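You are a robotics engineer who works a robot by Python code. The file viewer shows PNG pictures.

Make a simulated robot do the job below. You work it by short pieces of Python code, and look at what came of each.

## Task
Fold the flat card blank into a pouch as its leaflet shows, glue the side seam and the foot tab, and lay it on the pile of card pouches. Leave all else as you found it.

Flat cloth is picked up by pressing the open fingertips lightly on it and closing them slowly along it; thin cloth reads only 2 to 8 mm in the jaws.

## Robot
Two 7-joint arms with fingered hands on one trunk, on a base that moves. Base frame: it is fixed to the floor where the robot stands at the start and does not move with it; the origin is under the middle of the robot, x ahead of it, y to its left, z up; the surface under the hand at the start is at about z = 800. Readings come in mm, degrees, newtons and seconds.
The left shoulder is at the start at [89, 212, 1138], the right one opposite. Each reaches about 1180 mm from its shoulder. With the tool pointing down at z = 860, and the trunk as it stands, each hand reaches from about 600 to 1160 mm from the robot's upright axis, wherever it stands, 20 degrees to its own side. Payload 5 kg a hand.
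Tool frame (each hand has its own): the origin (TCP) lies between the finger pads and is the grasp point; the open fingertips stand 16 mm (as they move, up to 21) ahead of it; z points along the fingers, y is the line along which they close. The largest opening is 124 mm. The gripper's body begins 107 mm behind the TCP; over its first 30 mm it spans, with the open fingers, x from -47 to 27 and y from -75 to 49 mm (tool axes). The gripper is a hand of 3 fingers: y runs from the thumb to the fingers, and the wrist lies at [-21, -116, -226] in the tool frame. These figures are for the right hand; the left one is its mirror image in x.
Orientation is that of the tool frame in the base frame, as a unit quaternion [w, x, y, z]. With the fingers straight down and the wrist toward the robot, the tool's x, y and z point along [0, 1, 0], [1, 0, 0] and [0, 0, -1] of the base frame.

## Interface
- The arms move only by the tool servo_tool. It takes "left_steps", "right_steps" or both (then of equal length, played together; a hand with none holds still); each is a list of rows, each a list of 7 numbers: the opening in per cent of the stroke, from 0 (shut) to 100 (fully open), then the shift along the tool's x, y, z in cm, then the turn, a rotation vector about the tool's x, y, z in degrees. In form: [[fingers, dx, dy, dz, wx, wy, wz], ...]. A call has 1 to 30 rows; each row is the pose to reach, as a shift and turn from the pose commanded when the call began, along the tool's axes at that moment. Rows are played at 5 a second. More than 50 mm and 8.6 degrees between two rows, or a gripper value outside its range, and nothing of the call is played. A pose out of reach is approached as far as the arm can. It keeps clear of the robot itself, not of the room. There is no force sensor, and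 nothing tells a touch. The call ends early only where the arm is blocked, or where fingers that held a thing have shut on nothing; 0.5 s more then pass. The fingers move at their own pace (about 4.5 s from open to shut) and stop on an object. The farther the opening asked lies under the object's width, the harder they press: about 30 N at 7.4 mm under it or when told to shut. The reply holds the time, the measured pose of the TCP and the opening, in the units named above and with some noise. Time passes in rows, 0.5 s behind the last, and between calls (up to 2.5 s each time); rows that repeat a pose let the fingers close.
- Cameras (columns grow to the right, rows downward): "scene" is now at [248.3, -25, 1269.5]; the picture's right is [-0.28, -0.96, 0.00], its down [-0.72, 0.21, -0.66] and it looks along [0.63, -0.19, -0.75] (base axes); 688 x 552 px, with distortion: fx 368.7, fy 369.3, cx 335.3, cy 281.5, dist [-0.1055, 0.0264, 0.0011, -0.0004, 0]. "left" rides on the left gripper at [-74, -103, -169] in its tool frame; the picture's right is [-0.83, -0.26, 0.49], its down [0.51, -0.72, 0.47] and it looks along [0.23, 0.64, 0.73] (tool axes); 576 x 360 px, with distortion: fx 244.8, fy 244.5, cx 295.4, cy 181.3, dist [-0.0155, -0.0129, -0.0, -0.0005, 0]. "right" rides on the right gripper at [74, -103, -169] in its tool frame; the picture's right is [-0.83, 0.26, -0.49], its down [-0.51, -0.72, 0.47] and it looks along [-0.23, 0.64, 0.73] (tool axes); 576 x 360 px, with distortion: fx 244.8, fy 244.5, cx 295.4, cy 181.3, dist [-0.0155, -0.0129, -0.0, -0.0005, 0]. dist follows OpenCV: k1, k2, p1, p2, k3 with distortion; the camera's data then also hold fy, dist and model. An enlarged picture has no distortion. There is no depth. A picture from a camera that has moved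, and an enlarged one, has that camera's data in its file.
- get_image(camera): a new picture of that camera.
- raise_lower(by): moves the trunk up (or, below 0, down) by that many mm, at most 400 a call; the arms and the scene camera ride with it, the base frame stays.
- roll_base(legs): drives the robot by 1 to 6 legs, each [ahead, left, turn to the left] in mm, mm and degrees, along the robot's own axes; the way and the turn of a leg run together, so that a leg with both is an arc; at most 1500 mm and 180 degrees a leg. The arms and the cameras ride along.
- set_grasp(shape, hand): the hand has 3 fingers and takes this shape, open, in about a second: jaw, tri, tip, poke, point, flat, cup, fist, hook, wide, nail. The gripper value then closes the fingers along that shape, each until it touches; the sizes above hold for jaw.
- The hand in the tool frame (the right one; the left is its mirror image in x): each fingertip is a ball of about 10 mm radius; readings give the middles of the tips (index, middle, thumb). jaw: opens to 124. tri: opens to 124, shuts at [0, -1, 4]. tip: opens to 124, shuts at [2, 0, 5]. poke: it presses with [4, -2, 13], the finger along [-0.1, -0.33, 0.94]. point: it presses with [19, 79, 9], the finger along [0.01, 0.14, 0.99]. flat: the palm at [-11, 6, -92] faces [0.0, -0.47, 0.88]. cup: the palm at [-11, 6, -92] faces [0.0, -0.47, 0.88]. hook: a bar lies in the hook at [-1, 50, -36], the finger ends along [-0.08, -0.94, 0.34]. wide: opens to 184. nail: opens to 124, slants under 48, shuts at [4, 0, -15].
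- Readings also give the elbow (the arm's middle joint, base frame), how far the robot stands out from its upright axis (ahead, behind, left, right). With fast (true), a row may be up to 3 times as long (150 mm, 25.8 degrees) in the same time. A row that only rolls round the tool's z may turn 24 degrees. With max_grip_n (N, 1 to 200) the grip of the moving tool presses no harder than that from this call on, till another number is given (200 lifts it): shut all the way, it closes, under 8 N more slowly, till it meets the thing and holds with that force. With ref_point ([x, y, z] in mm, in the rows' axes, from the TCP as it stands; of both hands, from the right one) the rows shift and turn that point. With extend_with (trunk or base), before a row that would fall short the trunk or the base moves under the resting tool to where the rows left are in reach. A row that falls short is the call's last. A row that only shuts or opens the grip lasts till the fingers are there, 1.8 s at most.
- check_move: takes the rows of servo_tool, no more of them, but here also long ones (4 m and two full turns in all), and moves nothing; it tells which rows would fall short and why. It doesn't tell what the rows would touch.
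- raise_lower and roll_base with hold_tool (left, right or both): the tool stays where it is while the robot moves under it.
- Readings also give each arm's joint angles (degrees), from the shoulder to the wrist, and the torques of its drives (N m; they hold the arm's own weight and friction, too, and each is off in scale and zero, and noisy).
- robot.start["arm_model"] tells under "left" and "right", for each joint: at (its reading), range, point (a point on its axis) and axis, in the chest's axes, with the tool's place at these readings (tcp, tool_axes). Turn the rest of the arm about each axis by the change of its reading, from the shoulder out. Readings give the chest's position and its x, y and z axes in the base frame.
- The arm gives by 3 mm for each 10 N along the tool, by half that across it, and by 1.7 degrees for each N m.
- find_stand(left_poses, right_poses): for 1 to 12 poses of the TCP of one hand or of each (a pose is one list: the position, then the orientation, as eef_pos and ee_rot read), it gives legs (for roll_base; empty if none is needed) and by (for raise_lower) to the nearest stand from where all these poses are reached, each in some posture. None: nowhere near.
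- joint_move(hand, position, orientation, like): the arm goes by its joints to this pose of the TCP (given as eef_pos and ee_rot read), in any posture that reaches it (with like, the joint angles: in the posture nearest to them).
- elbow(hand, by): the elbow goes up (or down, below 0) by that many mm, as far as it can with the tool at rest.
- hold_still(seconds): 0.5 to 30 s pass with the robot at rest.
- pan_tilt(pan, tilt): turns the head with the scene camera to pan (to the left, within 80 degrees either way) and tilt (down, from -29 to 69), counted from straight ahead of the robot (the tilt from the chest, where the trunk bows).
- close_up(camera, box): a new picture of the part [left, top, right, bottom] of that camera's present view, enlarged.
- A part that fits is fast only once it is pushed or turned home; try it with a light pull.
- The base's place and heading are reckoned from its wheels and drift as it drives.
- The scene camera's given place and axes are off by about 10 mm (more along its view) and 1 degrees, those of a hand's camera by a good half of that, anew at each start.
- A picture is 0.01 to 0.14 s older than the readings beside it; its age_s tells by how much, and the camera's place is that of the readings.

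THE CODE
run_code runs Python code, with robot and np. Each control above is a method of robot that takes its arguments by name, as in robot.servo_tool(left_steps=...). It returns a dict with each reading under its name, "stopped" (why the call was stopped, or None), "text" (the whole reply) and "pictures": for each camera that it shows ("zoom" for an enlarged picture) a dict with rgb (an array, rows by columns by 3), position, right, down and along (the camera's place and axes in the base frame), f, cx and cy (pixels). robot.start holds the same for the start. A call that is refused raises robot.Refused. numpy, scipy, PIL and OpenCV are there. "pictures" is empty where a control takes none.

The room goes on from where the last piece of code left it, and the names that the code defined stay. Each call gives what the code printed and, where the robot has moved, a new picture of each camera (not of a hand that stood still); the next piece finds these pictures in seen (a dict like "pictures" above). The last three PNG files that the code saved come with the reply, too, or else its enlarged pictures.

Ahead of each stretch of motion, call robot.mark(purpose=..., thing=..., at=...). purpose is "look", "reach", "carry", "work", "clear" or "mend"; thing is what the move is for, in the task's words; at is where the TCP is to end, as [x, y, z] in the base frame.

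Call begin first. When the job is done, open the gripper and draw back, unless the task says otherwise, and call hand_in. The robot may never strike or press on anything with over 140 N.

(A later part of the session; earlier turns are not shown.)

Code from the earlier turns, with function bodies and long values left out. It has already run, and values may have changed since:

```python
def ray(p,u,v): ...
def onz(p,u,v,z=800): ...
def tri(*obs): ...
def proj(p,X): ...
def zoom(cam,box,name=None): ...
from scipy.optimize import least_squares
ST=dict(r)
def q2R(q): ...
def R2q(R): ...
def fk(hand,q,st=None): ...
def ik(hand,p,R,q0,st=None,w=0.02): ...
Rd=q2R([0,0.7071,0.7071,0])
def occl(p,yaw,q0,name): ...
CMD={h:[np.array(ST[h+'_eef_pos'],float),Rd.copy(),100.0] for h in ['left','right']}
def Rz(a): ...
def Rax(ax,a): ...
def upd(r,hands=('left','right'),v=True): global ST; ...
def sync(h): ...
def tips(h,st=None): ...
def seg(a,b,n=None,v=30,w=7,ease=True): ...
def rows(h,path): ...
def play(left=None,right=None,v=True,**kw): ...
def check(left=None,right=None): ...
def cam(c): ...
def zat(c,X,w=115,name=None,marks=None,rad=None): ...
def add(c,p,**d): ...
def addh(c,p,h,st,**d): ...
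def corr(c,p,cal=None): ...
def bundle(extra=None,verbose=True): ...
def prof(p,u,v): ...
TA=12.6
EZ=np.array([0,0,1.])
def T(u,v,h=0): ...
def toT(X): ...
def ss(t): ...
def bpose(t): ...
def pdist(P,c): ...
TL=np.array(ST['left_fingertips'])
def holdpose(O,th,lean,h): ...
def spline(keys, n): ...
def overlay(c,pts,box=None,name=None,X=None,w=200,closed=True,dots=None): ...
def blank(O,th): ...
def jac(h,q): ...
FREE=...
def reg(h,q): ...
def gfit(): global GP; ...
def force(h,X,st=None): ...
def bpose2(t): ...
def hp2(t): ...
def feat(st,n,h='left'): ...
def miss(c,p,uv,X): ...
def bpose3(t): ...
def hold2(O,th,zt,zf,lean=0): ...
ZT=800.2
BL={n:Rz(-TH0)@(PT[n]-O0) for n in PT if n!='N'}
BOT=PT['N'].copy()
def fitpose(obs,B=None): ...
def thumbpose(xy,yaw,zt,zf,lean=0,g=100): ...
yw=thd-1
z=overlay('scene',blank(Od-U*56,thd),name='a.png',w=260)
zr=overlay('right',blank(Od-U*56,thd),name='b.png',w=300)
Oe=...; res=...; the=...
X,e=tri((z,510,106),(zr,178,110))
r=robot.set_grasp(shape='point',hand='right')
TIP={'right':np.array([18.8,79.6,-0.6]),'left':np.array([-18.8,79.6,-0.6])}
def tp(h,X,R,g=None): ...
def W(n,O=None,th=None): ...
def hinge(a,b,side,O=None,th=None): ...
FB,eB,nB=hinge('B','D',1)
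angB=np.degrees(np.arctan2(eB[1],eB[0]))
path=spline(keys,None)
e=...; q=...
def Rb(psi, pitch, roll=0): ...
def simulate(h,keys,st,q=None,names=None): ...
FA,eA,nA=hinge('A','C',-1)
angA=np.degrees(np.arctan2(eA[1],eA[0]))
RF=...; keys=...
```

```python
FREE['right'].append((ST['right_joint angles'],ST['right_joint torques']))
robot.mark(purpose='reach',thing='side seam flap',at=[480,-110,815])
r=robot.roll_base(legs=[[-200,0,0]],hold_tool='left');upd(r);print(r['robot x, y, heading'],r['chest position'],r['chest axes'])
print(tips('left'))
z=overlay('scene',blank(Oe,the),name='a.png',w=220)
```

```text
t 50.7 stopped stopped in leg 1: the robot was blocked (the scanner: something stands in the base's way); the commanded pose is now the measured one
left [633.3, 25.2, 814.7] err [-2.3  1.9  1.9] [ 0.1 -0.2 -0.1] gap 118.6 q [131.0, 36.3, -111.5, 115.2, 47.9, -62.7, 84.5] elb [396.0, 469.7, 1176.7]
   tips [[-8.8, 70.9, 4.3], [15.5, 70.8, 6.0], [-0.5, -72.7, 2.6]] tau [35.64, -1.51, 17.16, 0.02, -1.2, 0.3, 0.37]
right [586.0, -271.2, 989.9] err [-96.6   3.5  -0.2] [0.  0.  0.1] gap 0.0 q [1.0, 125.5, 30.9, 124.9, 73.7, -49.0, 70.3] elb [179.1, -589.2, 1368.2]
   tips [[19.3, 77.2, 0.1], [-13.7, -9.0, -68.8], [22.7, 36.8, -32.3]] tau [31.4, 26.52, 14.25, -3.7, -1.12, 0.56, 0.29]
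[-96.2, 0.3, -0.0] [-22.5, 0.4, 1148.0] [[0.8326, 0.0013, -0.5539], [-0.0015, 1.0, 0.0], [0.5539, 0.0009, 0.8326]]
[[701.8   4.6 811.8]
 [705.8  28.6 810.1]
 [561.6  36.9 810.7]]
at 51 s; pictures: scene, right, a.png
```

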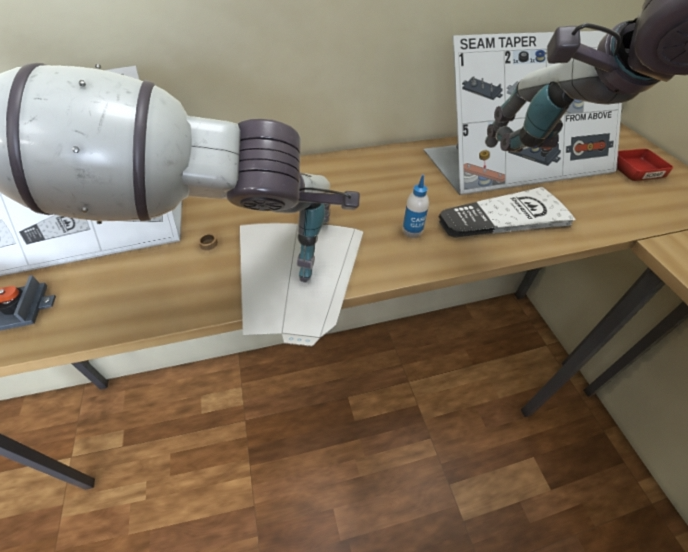

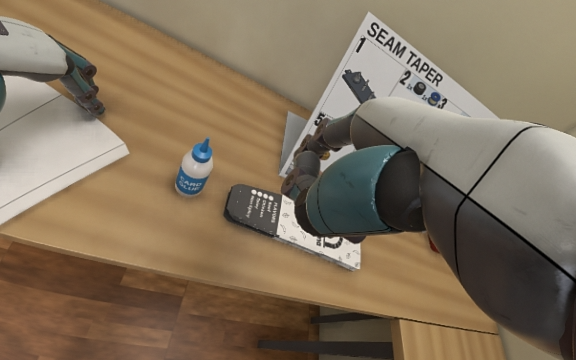

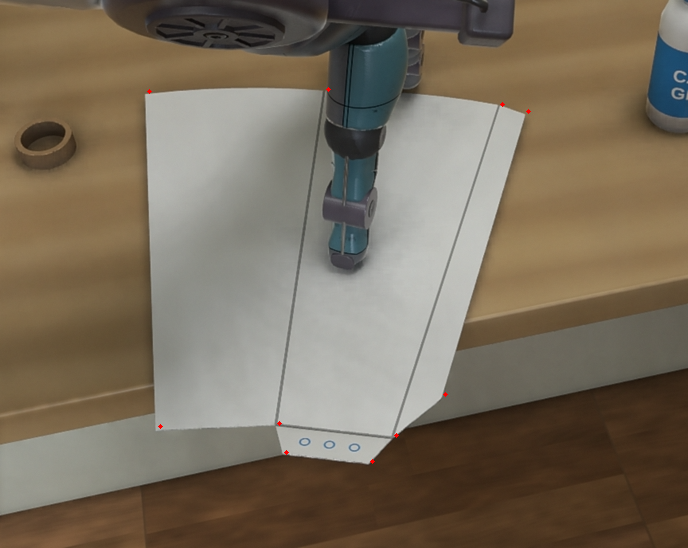

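```python
sync('left');sync('right')
zr=overlay('right',blank(Oe,the),name='b.png',box=[0,60,270,230])
Oe,the,res=fitpose([(z,'A',(276,425)),(z,'B',(394,437)),(z,'E',(156,430)),(z,'T1',(283,454)),(z,'T2',(370,464)),(z,'D',(499,105)),(z,'C',(324,90)),(z,'F',(145,95))]);print(Oe,the,res)
print(toT(onz(z,0,416,ZT)),toT(onz(z,687,277,ZT)))
FB,eB,nB=hinge('B','D',1);angB=np.degrees(np.arctan2(eB[1],eB[0]))
RF=Rax(eB,17)@Rz(angB+72)@Rd
TIP['right']=np.array([19,78.5,-0.4])
keys=[CMD['right'],tp('right',[570,-185,955],Rax(eB,6)@Rz(angB+42)@Rd),tp('right',FB(45,-80,25),RF),tp('right',FB(45,-38,-8),RF)]
path=spline(keys,None)
q=np.array(ST['right_joint angles'])
for p,R,g in path:
    q,e=ik('right',p,R,q);pts=fk('right',q)[2];print(p+R@TIP['right'],q,round(e,1),pts[3],pts[5])
check(right=path+[tp('right',FB(80,10,10),RF)])
```

```text
[449.7  41.2 800.2] -8.935985635032127 [ 0.9  0.3 -0.8  0.4  0.8 -0.5  0.4  0.4 -0.5 -0.  -0.3  0.4 -0.4  0.9 -0.3 -1.9]
[497.5  99.6   0. ] [ 497.3 -259.4    0. ]
[ 653.8 -245.8  989.1] [  1.8 123.7  30.5 126.4  73.5 -47.7  67.7] 0.0 [ 169.5 -598.7 1359.1] [ 460.7 -298.6 1212.7]
[ 640.1 -237.1  986.3] [  2.5 121.6  29.8 127.9  73.5 -45.9  64.2] 0.0 [ 159.1 -609.2 1348.3] [ 449.3 -305.4 1207.7]
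[ 623.8 -226.1  981.3] [  3.1 119.2  29.1 129.5  73.6 -43.7  59.8] 0.0 [ 148.3 -620.2 1335. ] [ 437.3 -312.7 1199.9]
[ 605.7 -213.2  974. ] [  3.4 116.7  28.1 131.1  74.  -41.1  54.6] 0.0 [ 138.4 -630.6 1320.1] [ 425.6 -319.7 1189.1]
[ 586.5 -198.5  964.5] [  3.3 114.5  27.1 132.4  74.8 -38.   48.6] 0.0 [ 130.4 -639.5 1305.1] [ 415.6 -326.1 1175.5]
[ 567.3 -182.8  953.4] [  2.7 112.7  26.  133.5  76.  -34.4  42. ] 0.0 [ 125.1 -646.4 1291.1] [ 407.3 -331.2 1159.3]
[ 547.1 -166.2  937.2] [  1.  110.8  24.9 135.   74.2 -30.5  38. ] 0.0 [ 121.8 -652.9 1274.2] [ 395.9 -333.8 1134.9]
[ 525.8 -148.   914.3] [ -2.5 109.7  24.1 136.2  70.8 -25.7  35.1] 0.0 [ 124.6 -656.6 1258.8] [ 385.4 -333.8 1103.6]
[ 505.5 -128.9  888.3] [ -7.8 109.5  24.4 136.8  66.  -20.5  33.5] 0.0 [ 134.3 -657.1 1245.4] [ 377.5 -331.5 1069. ]
[ 488.1 -109.7  862.8] [-14.6 110.   26.3 136.4  60.5 -15.5  32.8] 0.0 [ 149.9 -655.  1231.9] [ 373.7 -327.2 1035. ]
[475.2 -91.4 840.8] [-21.7 111.2  29.2 135.3  56.  -11.1  32. ] 0.0 [ 169.1 -650.5 1219. ] [ 375.  -321.7 1005. ]
[467.9 -74.7 824.1] [-27.8 113.   32.3 133.8  53.   -7.6  31.1] 0.0 [ 189.1 -643.9 1208.2] [ 380.5 -314.7  981.7]
[470.1 -59.9 810.5] [-36.8 112.9  40.9 133.2  47.7 -10.3  35.1] 0.0 [ 199.7 -642.7 1180.9] [ 382.7 -299.9  968. ]
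[474.4 -46.3 800. ] [-43.2 113.8  46.9 132.4  43.6 -12.1  38.4] 0.0 [ 212.  -638.1 1162.4] [ 387.  -286.3  957.6]
[478.9 -35.5 792.5] [-47.4 114.9  50.8 131.7  41.  -13.2  40.8] 0.0 [ 222.7 -633.  1150. ] [ 391.5 -275.4  950.1]
every row is in reach
right fingertips at the last pose, as now bent (base frame): [[525.0, 0.0, 809.0], [501.0, -106.0, 848.0], [498.0, -39.0, 829.0]]
at 51 s; pictures: scene, b.png
```

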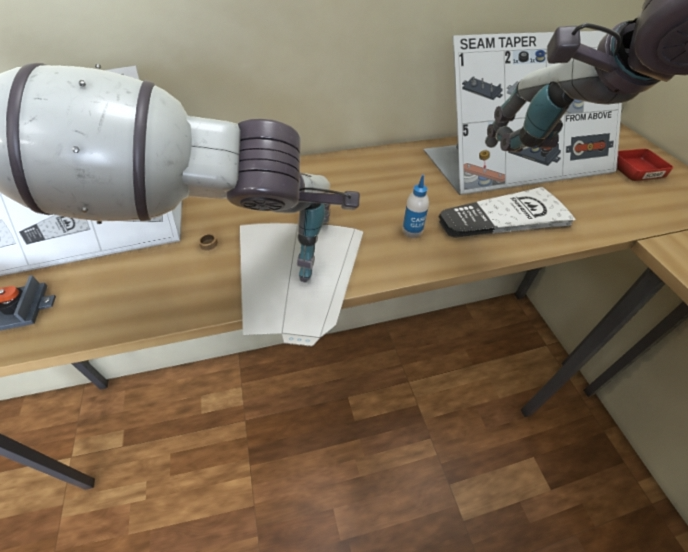

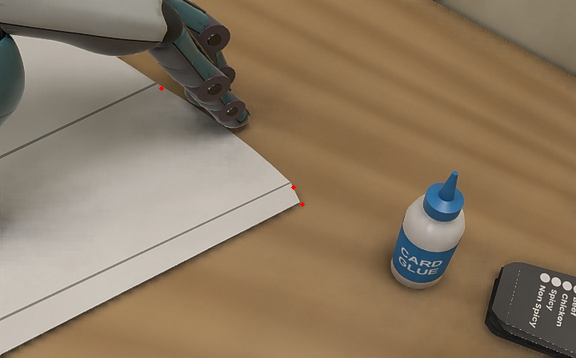

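```python
robot.mark(purpose='reach',thing='side seam flap',at=path[-1][0].round().tolist())
lt=CMD['left'][0]+CMD['left'][1]@TL[2]
LH=thumbpose(lt,yw,805.5,809.0)
r=play(left=seg(CMD['left'],LH,n=4),right=path)
print(tips('left'),force('left',tips('left')[2]));print(tips('right')[0],FB(45,-38,-8))
z=overlay('scene',list(blank(Oe,the))+[tips('right')[0]],name='a.png',X=FB(45,0,0),w=130)
zr=overlay('right',list(blank(Oe,the))+[tips('right')[0]],name='b.png',X=FB(45,0,0),w=150)
```

```text
t 54.1 stopped None
left [631.9, 24.8, 814.6] err [-1.3 -0.5  3.8] [-0.2  0.9  0.1] gap 115.1 q [130.6, 36.6, -111.4, 115.6, 46.8, -62.7, 85.2] elb [396.4, 471.4, 1172.9]
   tips [[-8.8, 70.9, 4.3], [14.5, 72.2, 4.7], [0.1, -68.8, 1.7]] tau [32.77, -1.15, 14.93, -0.4, -1.22, 0.33, 0.43]
right [452.7, -106.9, 768.3] err [-0.1  1.2 -0.3] [-0.2  0.1 -0.1] gap 0.0 q [-46.4, 115.5, 49.8, 131.6, 39.9, -13.2, 42.5] elb [224.6, -630.0, 1153.8]
   tips [[19.3, 77.2, 0.1], [-13.7, -9.0, -68.8], [22.7, 36.8, -32.3]] tau [29.67, 5.51, 13.67, 4.35, -0.02, 1.28, 0.37]
[[700.5   4.4 812.4]
 [705.6  27.2 811.9]
 [564.1  36.2 810.9]] (array([-2. ,  1.3,  6.8]), [-3.2, 0.71, -2.76, -0.12, -0.17, -0.01, 0.11], [0.04, 1.18, -0.24, 0.63, -0.07, -0.06, 0.07])
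[478.  -35.  791.1] [478.9 -35.5 792.5]
at 55 s; pictures: scene, right, left, a.png, b.png
```

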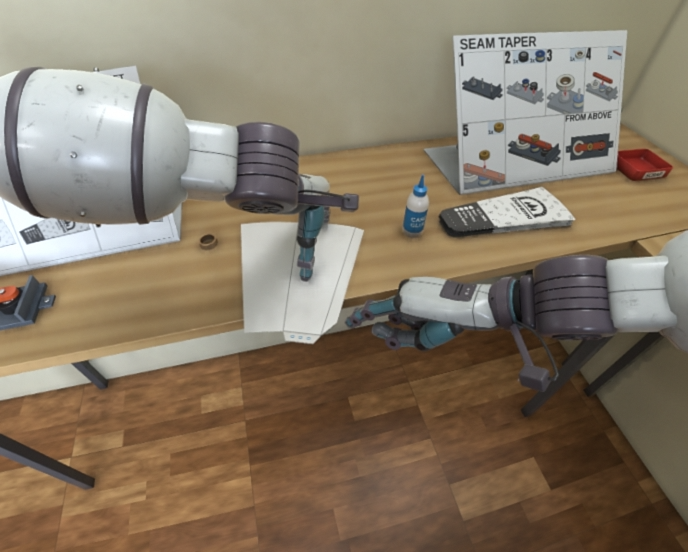

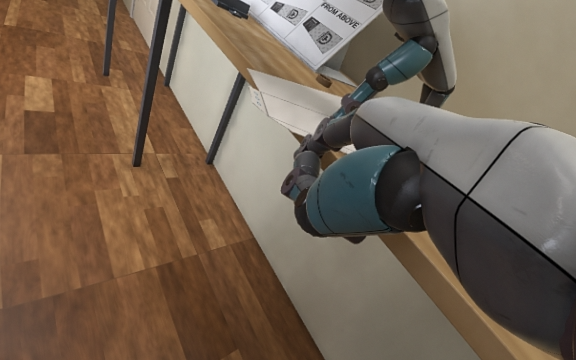

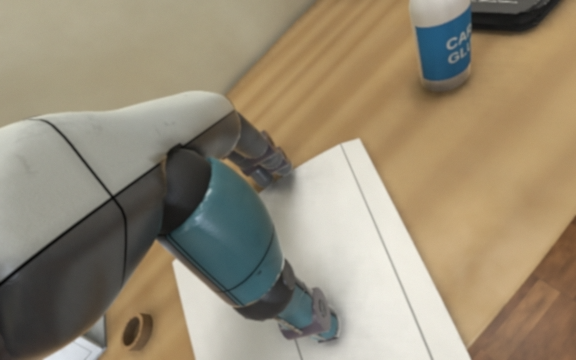

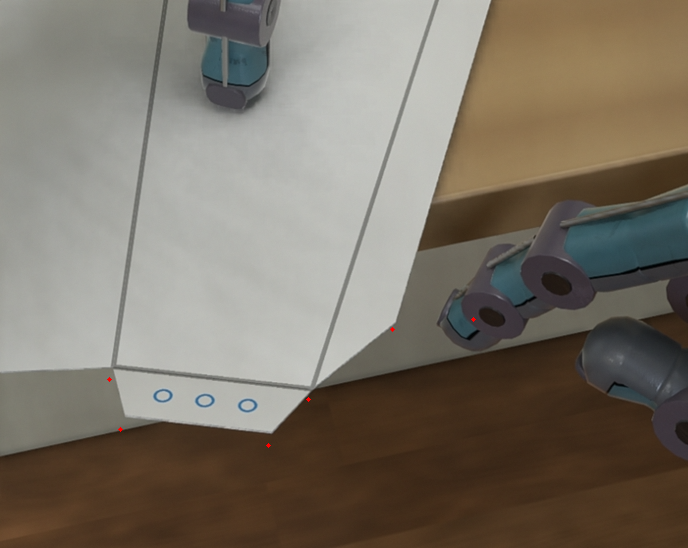

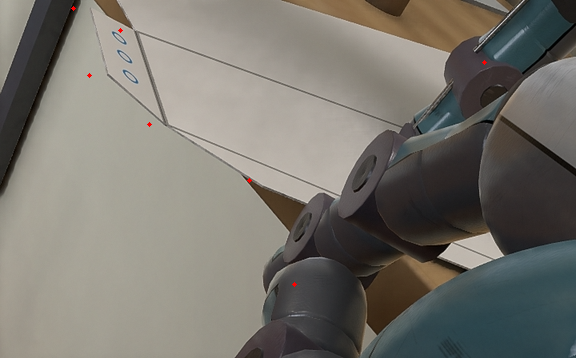

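```python
FREE['right'].append((ST['right_joint angles'],ST['right_joint torques']));gfit()
for n,a,b in [('A',(114,367),(134,31)),('B',(315,388),(166,125)),('T2',(272,433),(108,75)),('G',(396,322),(242,173))]:
    X,e=tri((z,*a),(zr,*b));print(n,X,e,X-W(n))
z2=overlay('scene',blank(Oe,the),name='a.png',w=220)
zl=overlay('left',blank(Oe,the),name='b.png',X=W('D'),w=150)
zr2=overlay('right',blank(Oe,the),name='c.png',X=W('A'),w=150)
```

```text
A [457.2  67.9 802.4] [0.4, 0.4] [ 3.2 -1.5  1.7]
B [448.4  10.9 802.9] [0.5, 0.5] [ 3.  -2.1  2. ]
T2 [432.4  22.5 806.5] [0.8, 0.8] [ 3.6 -1.4  1.7]
G [464.1 -11.7 807.6] [1.8, 1.8] [-1.7 -0.6  2.6]
at 57 s; pictures: a.png, b.png, c.png
```

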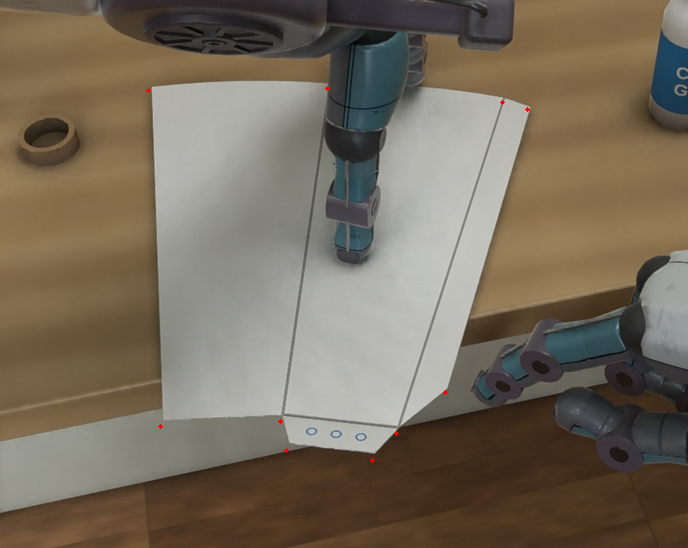

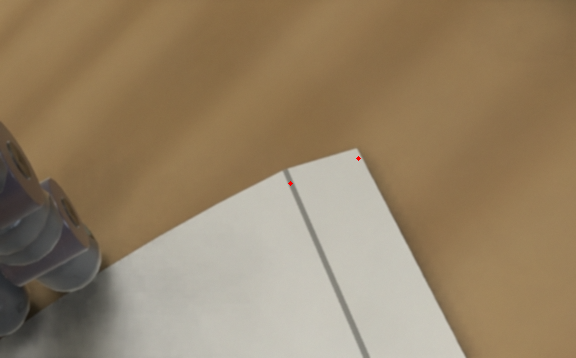

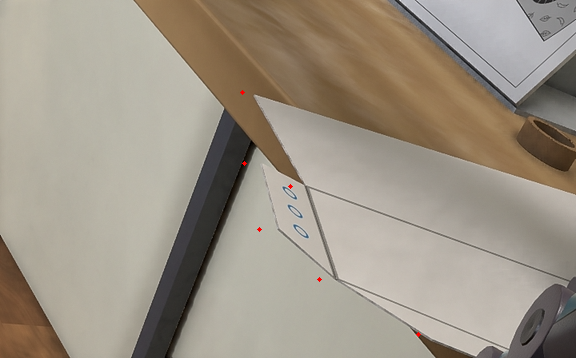

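```python
Oe,the,res=fitpose([(z2,'A',(283,415)),(z2,'B',(399,427)),(z2,'E',(163,420)),(z2,'T1',(289,443)),(z2,'T2',(374,453)),(z2,'D',(503,97)),(z2,'F',(152,87))]);print(Oe,the,res)
FB,eB,nB=hinge('B','D',1)
pp=[(43,-31,-8),(43,-26,-7),(43,-23.5,-4),(43,-21,0),(43,-18.5,4),(43,-16,8),(44,-12.5,12),(46,-8,15.5)]
path=[tp('right',FB(*a),RF) for a in pp]
robot.mark(purpose='work',thing='side seam flap',at=path[-1][0].round().tolist())
r=play(right=path)
def inB(X): return (np.array(X)-FB(0,0,0))@np.array([eB,nB,EZ]).T
print(inB(tips('right')[0]),force('right',tips('right')[0]))
z=overlay('scene',list(blank(Oe,the)),name='a.png',w=200)
zr=overlay('right',list(blank(Oe,the)),name='b.png',X=FB(25,10,0),w=130)
zl=overlay('left',blank(Oe,the),name='c.png',X=W('D'),w=150)
```

```text
[453.3  40.1 800.2] -8.97780164338839 [-0.3 -0.  -0.6  0.   0.3 -1.   0.3  0.7  0.9  0.2  0.3  1.1 -1.1 -1.3]
t 59.4 stopped None
right [464.1, -82.0, 789.8] err [-1.1 -1.5 -2.3] [-0.2  0.1 -0.1] gap 119.1 q [-45.5, 118.6, 52.3, 131.6, 41.3, -15.5, 45.1] elb [249.3, -615.1, 1163.5]
   tips [[19.2, 76.0, -0.4], [-13.7, -9.0, -68.8], [22.7, 36.8, -32.3]] tau [33.9, 6.72, 14.96, 3.46, 0.0, 1.6, 0.41]
[ 44.5 -11.9  12.3] (array([ 1. ,  4.2, -4.4]), [1.81, -1.93, 0.79, -0.67, 0.24, 0.33, 0.1], [-0.06, -0.17, -0.46, -0.56, 0.27, 0.05, 0.03])
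at 60 s; pictures: scene, right, a.png, b.png, c.png
```

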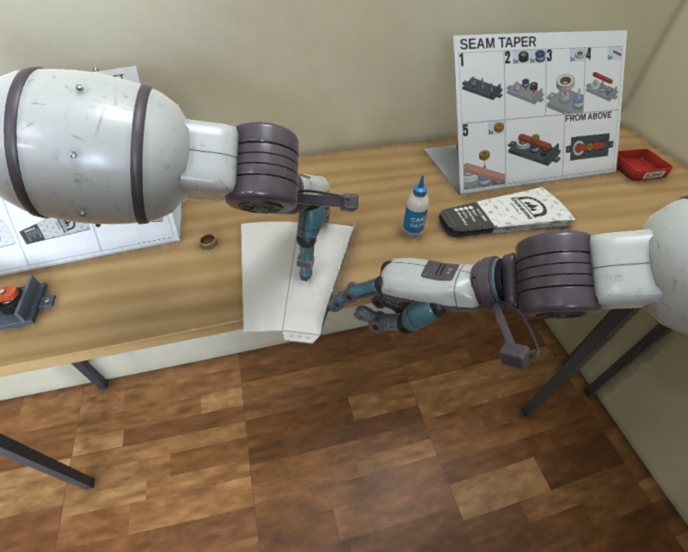

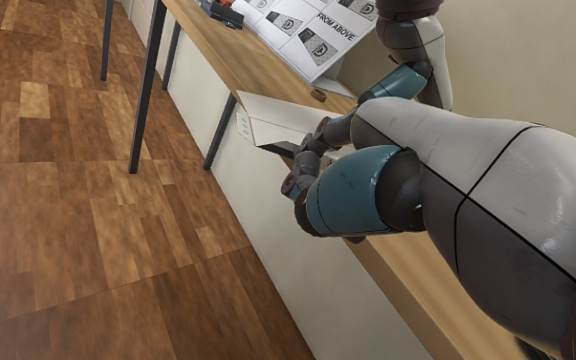

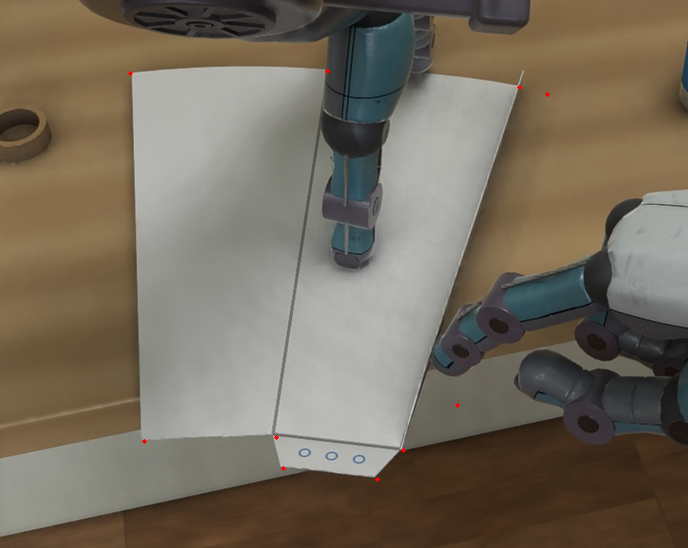

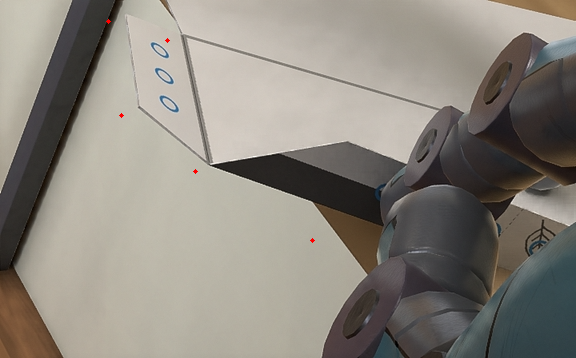

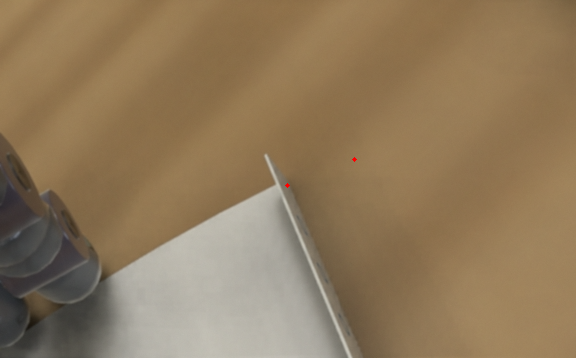

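```python
pp=[(50,-4.5,17),(56,-0.5,17.5),(63,3.5,17),(70,7,15.5),(76,9.5,13),(80,10.5,10),(80,10.5,7),(80,10.5,5)]
path=[tp('right',FB(*a),RF) for a in pp]
robot.mark(purpose='work',thing='side seam flap',at=path[-1][0].round().tolist())
r=play(right=path)
print(inB(tips('right')[0]),force('right',tips('right')[0]))
z=overlay('scene',list(blank(Oe,the)),name='a.png',w=200)
zr=overlay('right',list(blank(Oe,the)),name='b.png',X=FB(25,10,0),w=130)
zl=overlay('left',blank(Oe,the),name='c.png',X=W('D'),w=150)
```

```text
t 62.3 stopped None
right [502.1, -72.0, 782.8] err [-0.8 -0.4  1.2] [0.5 0.  0. ] gap 0.0 q [-46.1, 122.7, 52.6, 126.2, 42.5, -12.4, 45.5] elb [275.1, -595.8, 1165.4]
   tips [[18.5, 80.1, -1.8], [-13.7, -9.0, -68.8], [22.7, 36.8, -32.3]] tau [32.44, 4.25, 12.93, 2.06, -0.14, 0.31, 0.26]
[80.4 10.5  8.6] (array([ 1.9,  7.6, -0.7]), [-2.25, -3.91, -1.73, -1.46, 0.05, -0.97, -0.05], [-1.98, -0.71, 0.09, -0.09, 0.07, 0.02, 0.04])
at 63 s; pictures: scene, right, a.png, b.png, c.png
```

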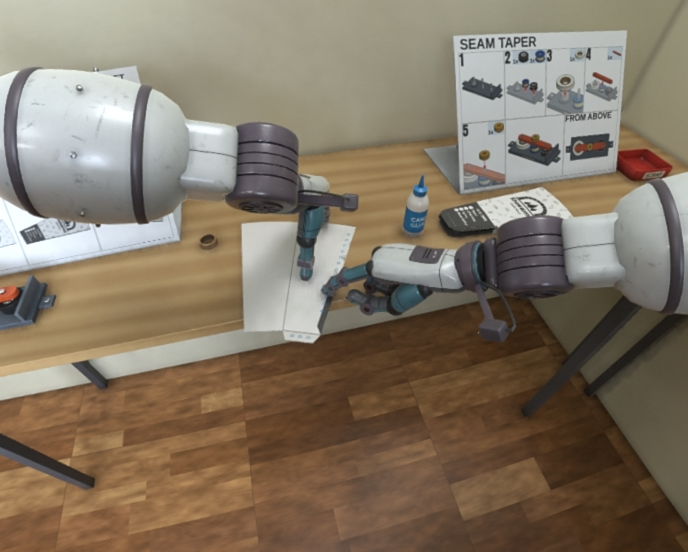

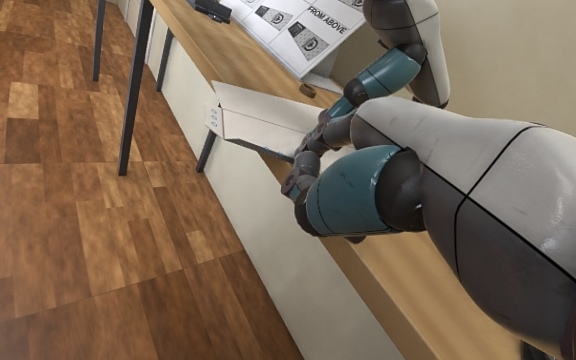

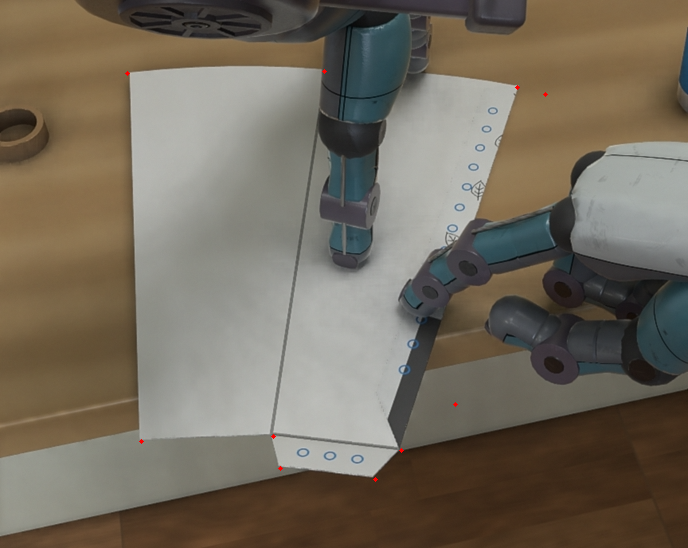

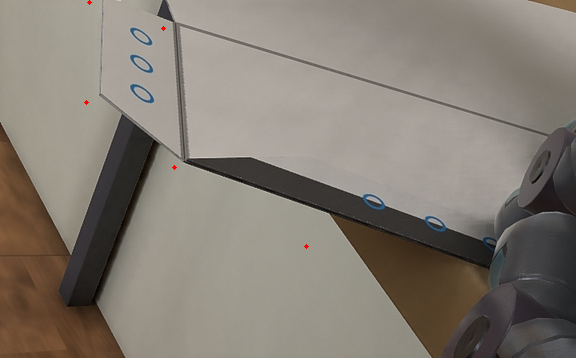

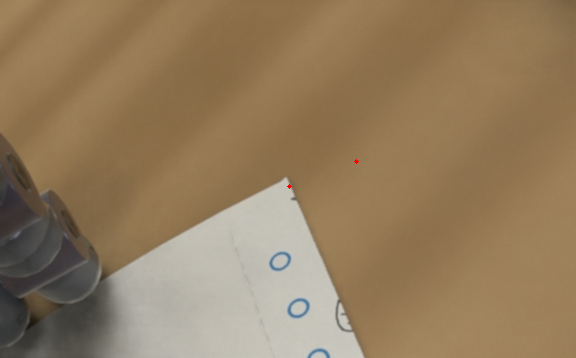

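```python
zflat=z
print([inB(onz(z,*uv,801.4))[:2] for uv in [(404,370),(413,344),(453,228),(459,207),(467,187),(474,167),(480,148),(486,129),(493,111)]])
path=seg(CMD['right'],tp('right',FB(180,8,4),RF),n=8)
robot.mark(purpose='work',thing='side seam flap',at=path[-1][0].round().tolist())
r=play(right=path);print(inB(tips('right')[0]))
path=spline([CMD['right'],tp('right',FB(178,4,24),RF),tp('right',FB(140,-35,50),RF)],6)
robot.mark(purpose='clear',thing='side seam flap',at=path[-1][0].round().tolist())
r=play(right=path)
z=overlay('scene',list(blank(Oe,the)),name='a.png',w=200)
zr=overlay('right',list(blank(Oe,the)),name='b.png',X=FB(25,10,0),w=130)
zl=overlay('left',blank(Oe,the),name='c.png',X=W('D'),w=150)
```

```text
[array([41.6,  9.8]), array([57. ,  9.7]), array([132.9,   9. ]), array([147.9,   9.5]), array([162.9,   8.8]), array([178.1,   8.6]), array([193. ,   8.8]), array([208.3,   8.9]), array([223.3,   8.4])]
t 65.1 stopped None
right [597.3, -99.3, 783.5] err [-1.4  0.9  2.9] [ 0.7 -0.4  0.5] gap 118.9 q [-34.2, 133.7, 36.9, 112.3, 50.4, 4.6, 45.5] elb [326.2, -541.5, 1240.9]
   tips [[18.7, 78.0, 0.0], [-13.7, -9.0, -68.8], [22.7, 36.8, -32.3]] tau [38.06, 9.11, 11.76, -1.36, 0.34, -0.24, 0.19]
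[177.7   7.8   7.4]
t 66.9 stopped None
right [549.3, -131.5, 828.2] err [ 0.5 -0.3  1.6] [-0.1 -0.1  0. ] gap 118.9 q [-22.1, 129.8, 27.8, 120.7, 49.9, 4.2, 47.1] elb [275.8, -567.3, 1287.9]
   tips [[18.7, 78.0, 0.0], [-13.7, -9.0, -68.8], [22.7, 36.8, -32.3]] tau [37.12, 16.15, 13.25, -0.19, 0.39, 1.14, 0.4]
at 68 s; pictures: scene, right, left, a.png, b.png, c.png
```

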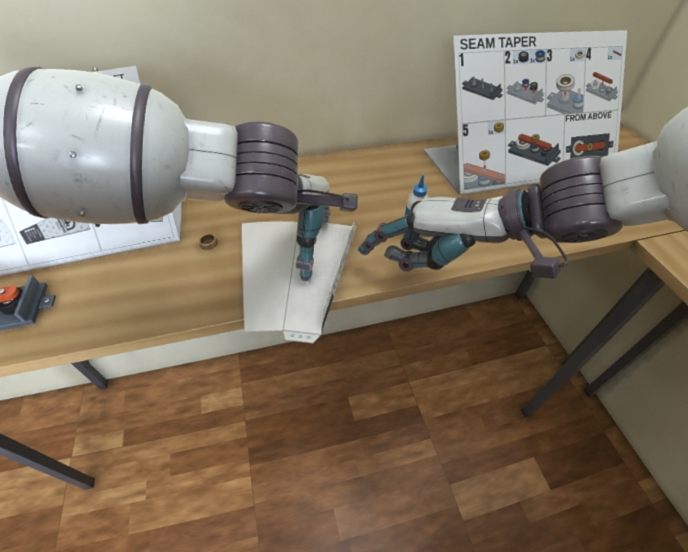

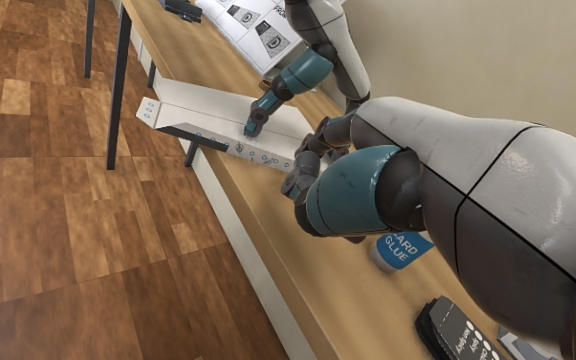

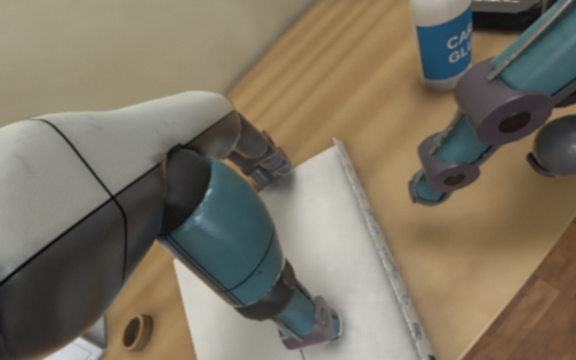

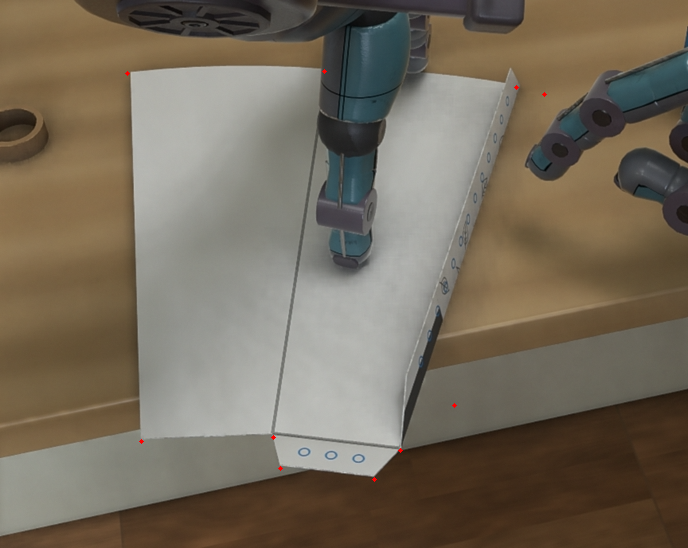

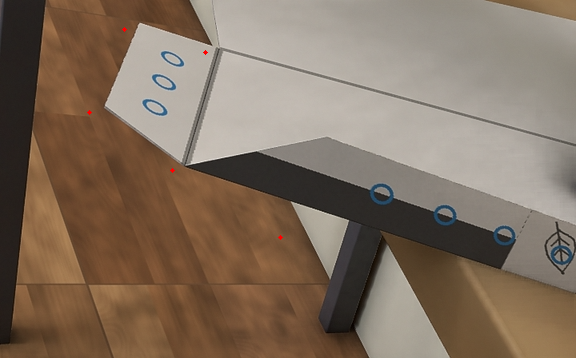

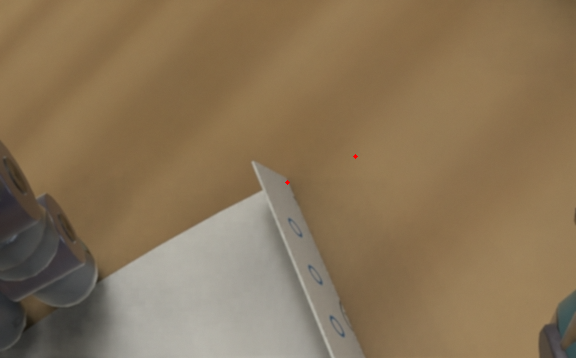

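```python
def flapang(obs,a,r=17.7):
    f=lambda x:np.concatenate([proj(p,FB(a+x[1],-r*np.cos(np.radians(x[0])),0.5+r*np.sin(np.radians(x[0]))))-proj(p,FB(a0+x[1],0,0.3))-(np.array(uv)-uv0) for p,uv,a0,uv0 in obs]+[[x[1]]])
    s=least_squares(f,[120,0]);return s.x[0],s.fun
print(flapang([(zl,(253,162),246.7,(286,178)),(z,(510,67),246.7,(518,87))],239.8))
print(flapang([(zr,(326,137),0,(185,165)),(z,(405,372),0,(402,447))],26))
FREE['right'].append((ST['right_joint angles'],ST['right_joint torques']));print(gfit())
st=dict(ST);st['right_joint angles']=[-34.2,133.7,36.9,112.3,50.4,4.6,45.5];st['right_joint torques']=[38.06,9.11,11.76,-1.36,0.34,-0.24,0.19]
print(force('right',FB(178,8,0),st),force('left',tips('left')[2]))
```

```text
(np.float64(103.40913012484262), array([-0.3, -1.1, -0.9,  2.7, -0.1]))
(np.float64(105.49477052850835), array([-0.9, -1.9,  0.7,  2.6, -0.5]))
[[0.18, 3.0, 0.57, -0.78, 0.03, -0.01, -0.01], [0.55, -2.31, -0.13, 0.28, -0.13, 0.16, -0.02], [0.56, -0.66, 0.07, 1.16, -0.03, -0.03, -0.0], [0.65, 0.37, -0.76, -0.7, 0.12, -0.1, -0.03], [-0.45, -1.51, 0.11, -0.26, 0.03, -0.05, 0.07], [-0.88, -1.92, -0.1, -0.4, 0.11, 0.05, 0.03], [-0.21, -1.62, 0.23, -0.44, 0.24, -0.02, -0.03], [0.95, 2.96, 0.03, 0.38, -0.1, 0.02, -0.04], [-0.89, 0.19, 0.03, -0.0, -0.23, 0.08, -0.07]]
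(array([-2. ,  2.2,  3.9]), [-2.19, -2.3, -2.17, -1.43, 0.17, -1.5, -0.14], [-0.43, -1.23, 0.49, 0.62, 0.26, -0.05, -0.05]) (array([-0.4,  1.2,  6.8]), [-3.71, -0.88, -2.83, 0.1, 0.21, -0.0, 0.08], [0.02, -0.17, -0.01, 0.03, 0.01, -0.07, 0.06])
at 68 s; pictures: none, as the robot has not moved
```

```python
lt=CMD['left'][0]+CMD['left'][1]@TL[2]
LH=thumbpose(lt+nB*3.5,yw,805.5,809.0,lean=20)
RP=Rax(eB,-6)@Rz(angB+72)@Rd
RP0=Rax(eB,2)@Rz(angB+72)@Rd
path=spline([CMD['right'],tp('right',FB(95,-22,22),RP0),tp('right',FB(85,-6,17.5),RP0)],7)+[tp('right',FB(*a),RP) for a in [(83,0,17.5),(82,5,16),(82,8,12.5),(82,7.5,8),(82,7,3),(82,7,-1)]]
robot.mark(purpose='work',thing='side seam flap',at=path[-1][0].round().tolist())
r=play(left=seg(CMD['left'],LH,n=5),right=path)
print(inB(tips('right')[0]),force('right',tips('right')[0]),force('left',tips('left')[2]))
z=overlay('scene',list(blank(Oe,the)),name='a.png',w=200)
```

```text
t 70.7 stopped None
left [632.2, 29.2, 818.2] err [-1.8 -0.3  4.8] [ 0.2  0.8 -0.1] gap 111.9 q [124.9, 46.5, -107.6, 116.2, 44.4, -43.7, 88.2] elb [348.7, 539.2, 1132.6]
   tips [[-8.8, 70.9, 4.3], [14.5, 72.2, 4.7], [-0.5, -68.6, 2.0]] tau [29.43, -1.05, 13.31, 0.8, -0.83, 0.35, 0.06]
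right [503.3, -78.9, 815.0] err [ 0.3 -0.3  7.5] [ 1.9 -0.9  0.1] gap 0.1 q [-25.4, 139.4, 39.1, 126.3, 66.5, -23.7, 38.5] elb [333.3, -505.4, 1307.9]
   tips [[19.1, 77.0, 0.5], [-13.7, -9.0, -68.8], [22.7, 36.8, -32.3]] tau [30.53, 13.87, 9.69, -0.19, -0.01, -0.25, 0.07]
[81.6  5.6  8.6] (array([-1.8, -4.3, 13.7]), [-8.21, 2.29, -3.55, 0.31, 0.22, -1.21, -0.22], [-1.44, -0.11, 0.99, -0.26, 0.11, -0.04, -0.05]) (array([-0.6,  2.1,  9.5]), [-4.92, 0.18, -4.95, 0.02, 0.04, -0.55, -0.17], [0.35, 1.29, -0.47, 0.26, -0.03, -0.06, 0.1])
at 71 s; pictures: scene, right, left, a.png
```

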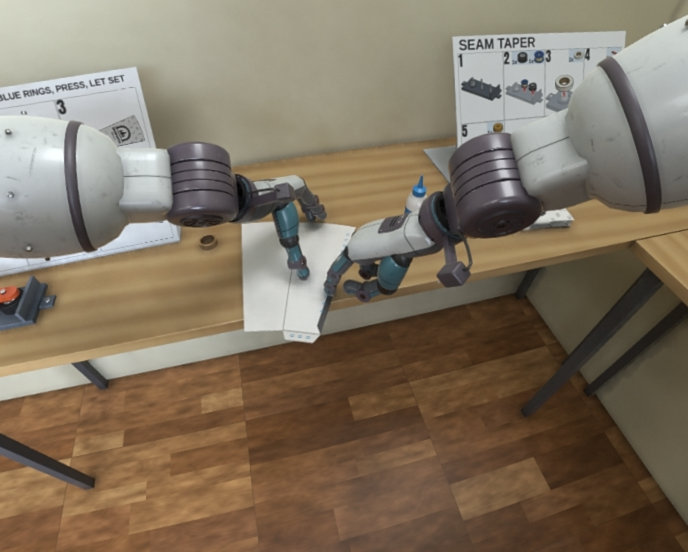

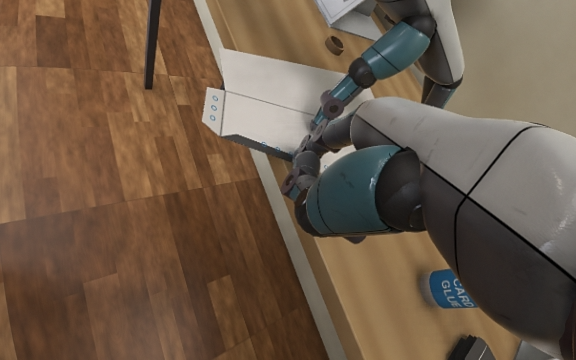

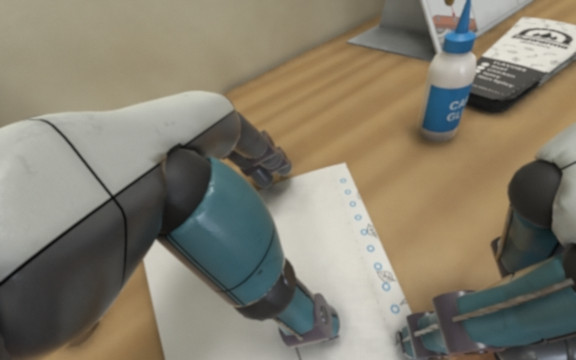

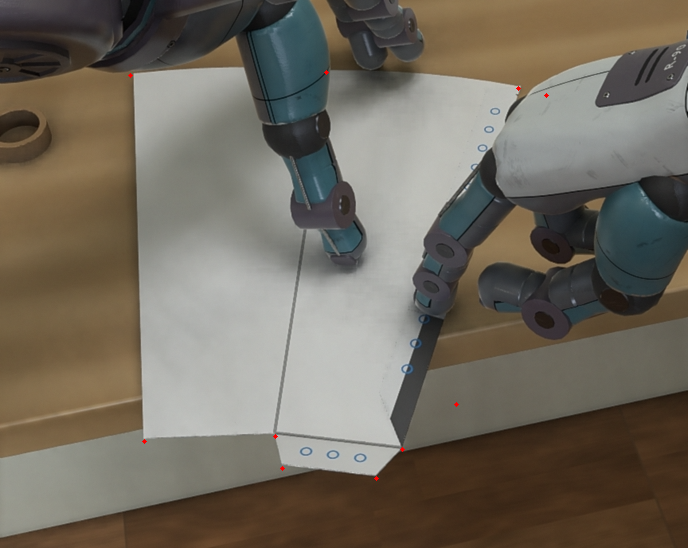

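```python
robot.mark(purpose='look',thing='leaflet',at=CMD['right'][0].round().tolist())
upd(robot.pan_tilt(pan=14,tilt=48),v=False)
zoom('scene',[20,20,260,130],'a.png');
```

```text
at 72 s; pictures: scene, a.png
```

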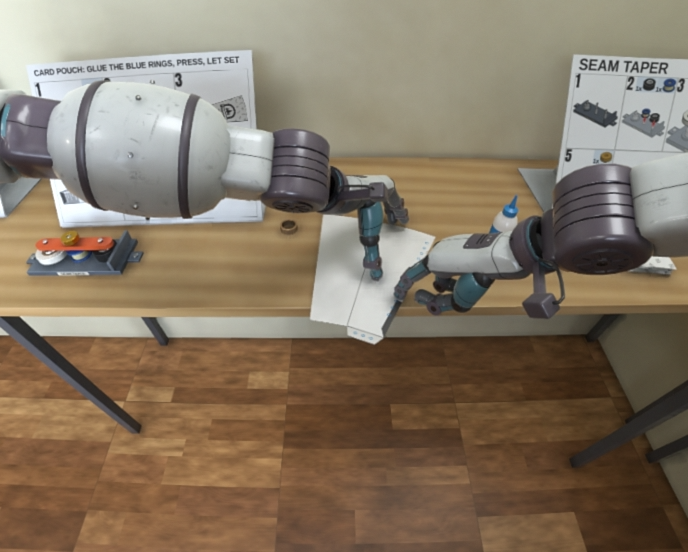

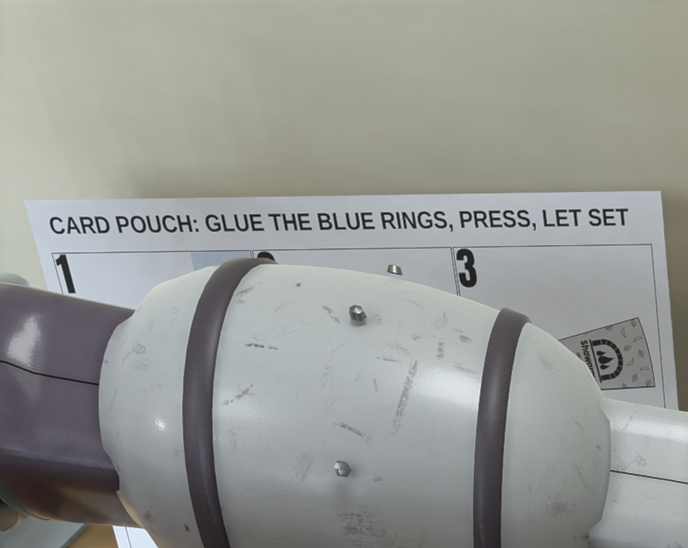

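```python
path=[tp('right',FB(80,7,-5),RP)]+seg(tp('right',FB(80,7,-5),RP),tp('right',FB(208,7,-6),RP),n=14)
robot.mark(purpose='work',thing='side seam flap',at=path[-1][0].round().tolist())
r=play(right=path);print(inB(tips('right')[0]),force('right',tips('right')[0]))
path=spline([CMD['right'],tp('right',FB(203,6,22),RP),tp('right',FB(195,-8,34),RP)],5)
robot.mark(purpose='clear',thing='side seam flap',at=path[-1][0].round().tolist())
r=play(right=path)
z=overlay('scene',list(blank(Oe,the)),name='a.png',w=200)
zr=overlay('right',list(blank(Oe,the)),name='b.png',X=FB(55,10,0),w=160)
zl=overlay('left',blank(Oe,the),name='c.png',X=FB(200,10,0),w=200)
```

```text
t 75.8 stopped None
right [623.0, -106.1, 812.7] err [-1.6  5.5 10.2] [ 2.7 -1.   1.6] gap 0.1 q [-35.6, 136.8, 50.2, 108.3, 96.1, -27.6, 0.3] elb [343.5, -518.1, 1244.0]
   tips [[19.4, 77.9, 0.4], [-13.7, -9.0, -68.8], [22.7, 36.8, -32.3]] tau [35.14, 3.91, 6.86, -4.78, -2.39, -1.79, -0.02]
[202.2  11.8   7.5] (array([-8.4,  6.2, 14.8]), [-7.53, -6.04, -8.59, -3.8, -2.51, -2.92, -0.31], [-0.53, -2.49, 0.9, 2.39, -0.75, 0.1, -0.14])
t 77.4 stopped None
right [607.8, -125.0, 843.1] err [-0.3 -2.3  0.6] [ 0.1 -0.2  0.1] gap 118.7 q [-30.7, 135.3, 49.0, 111.4, 96.2, -32.0, 2.9] elb [327.2, -527.7, 1272.2]
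   tips [[18.3, 76.7, -0.5], [-13.7, -9.0, -68.8], [22.7, 36.8, -32.3]] tau [42.17, 10.28, 15.77, -1.45, 0.39, 0.93, 0.26]
at 78 s; pictures: scene, right, a.png, b.png, c.png
```

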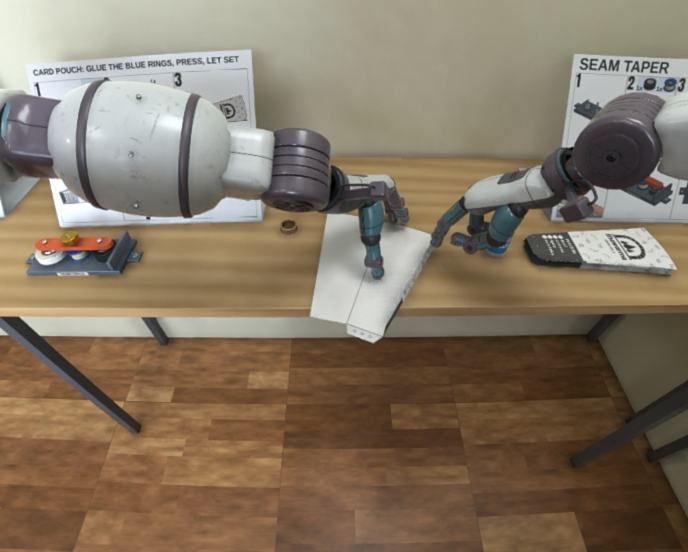

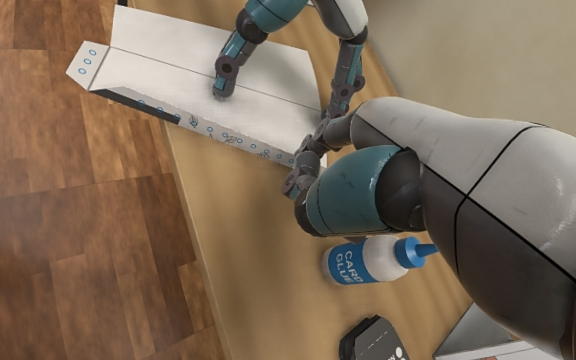

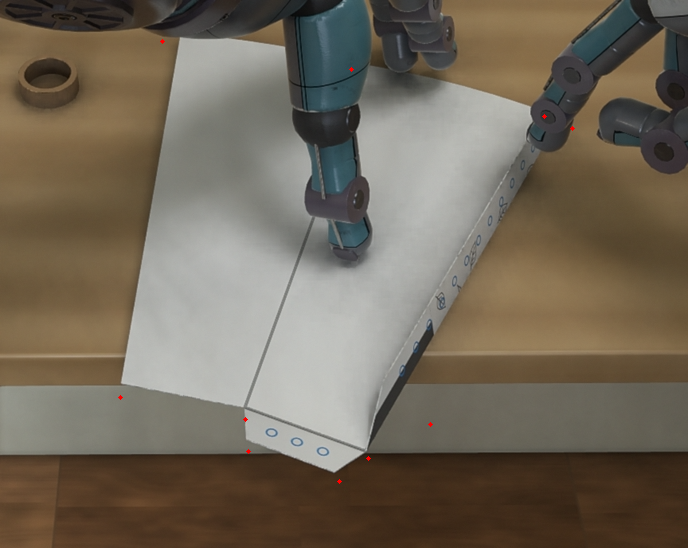

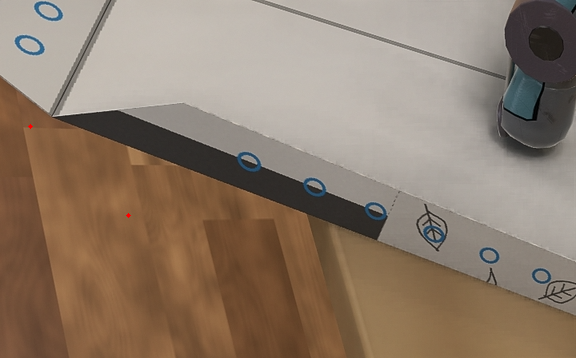

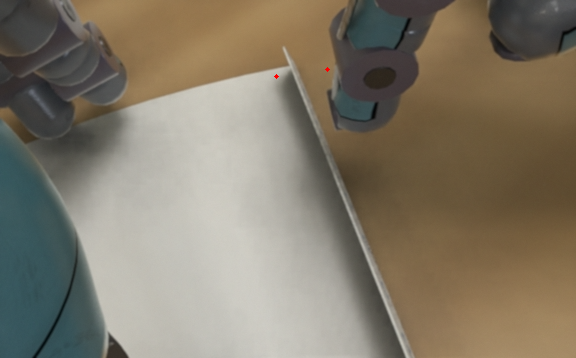

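```python
Oe,the,res=fitpose([(z,'A',(245,407)),(z,'B',(367,451)),(z,'E',(121,383)),(z,'T1',(246,439)),(z,'T2',(336,472)),(zl,'D',(291,68))]);print(Oe,the,res)
FB,eB,nB=hinge('B','D',1);angB=np.degrees(np.arctan2(eB[1],eB[0]))
print(flapang([(zr,(184,102),0,(53,117)),(z,(384,378),0,(367,451))],26))
print(flapang([(zl,(285,47),246.7,(291,68))],239.8))
print(tri((z,367,451),(zr,53,117)),W('B'),toT(blank(Oe,the)))
zoom('right',[315,225,440,300],'a.png');zoom('right',[60,30,160,110],'b.png');
```

```text
[457.8  41.4 800.2] -11.057931964669981 [ 0.2  1.  -0.8 -0.8  0.7 -0.   0.2  0.9 -0.9  0.1 -0.1 -1.2]
(np.float64(109.64256229777692), array([-0.5, -0.2, -0.8,  2.7, -0.4]))
(np.float64(101.47376523462799), array([0.2, 0.5, 0. ]))
(array([452.4,  13.8, 802.1]), [1.2, 1.2]) [452.5  13.4 800.9] [[ 467.2  -33.2    0.5]
 [ 478.8   22.6    4.2]
 [ 725.     0.4    7.4]
 [ 703.2 -107.5    0.5]
 [ 658.3 -208.5    0.7]
 [ 643.9 -220.1    4.6]
 [ 458.1 -114.1    4.8]
 [ 444.5  -85.7    0.7]
 [ 431.2  -70.9    4.5]
 [ 447.8  -33.2    4.5]]
at 80 s; pictures: a.png, b.png
```

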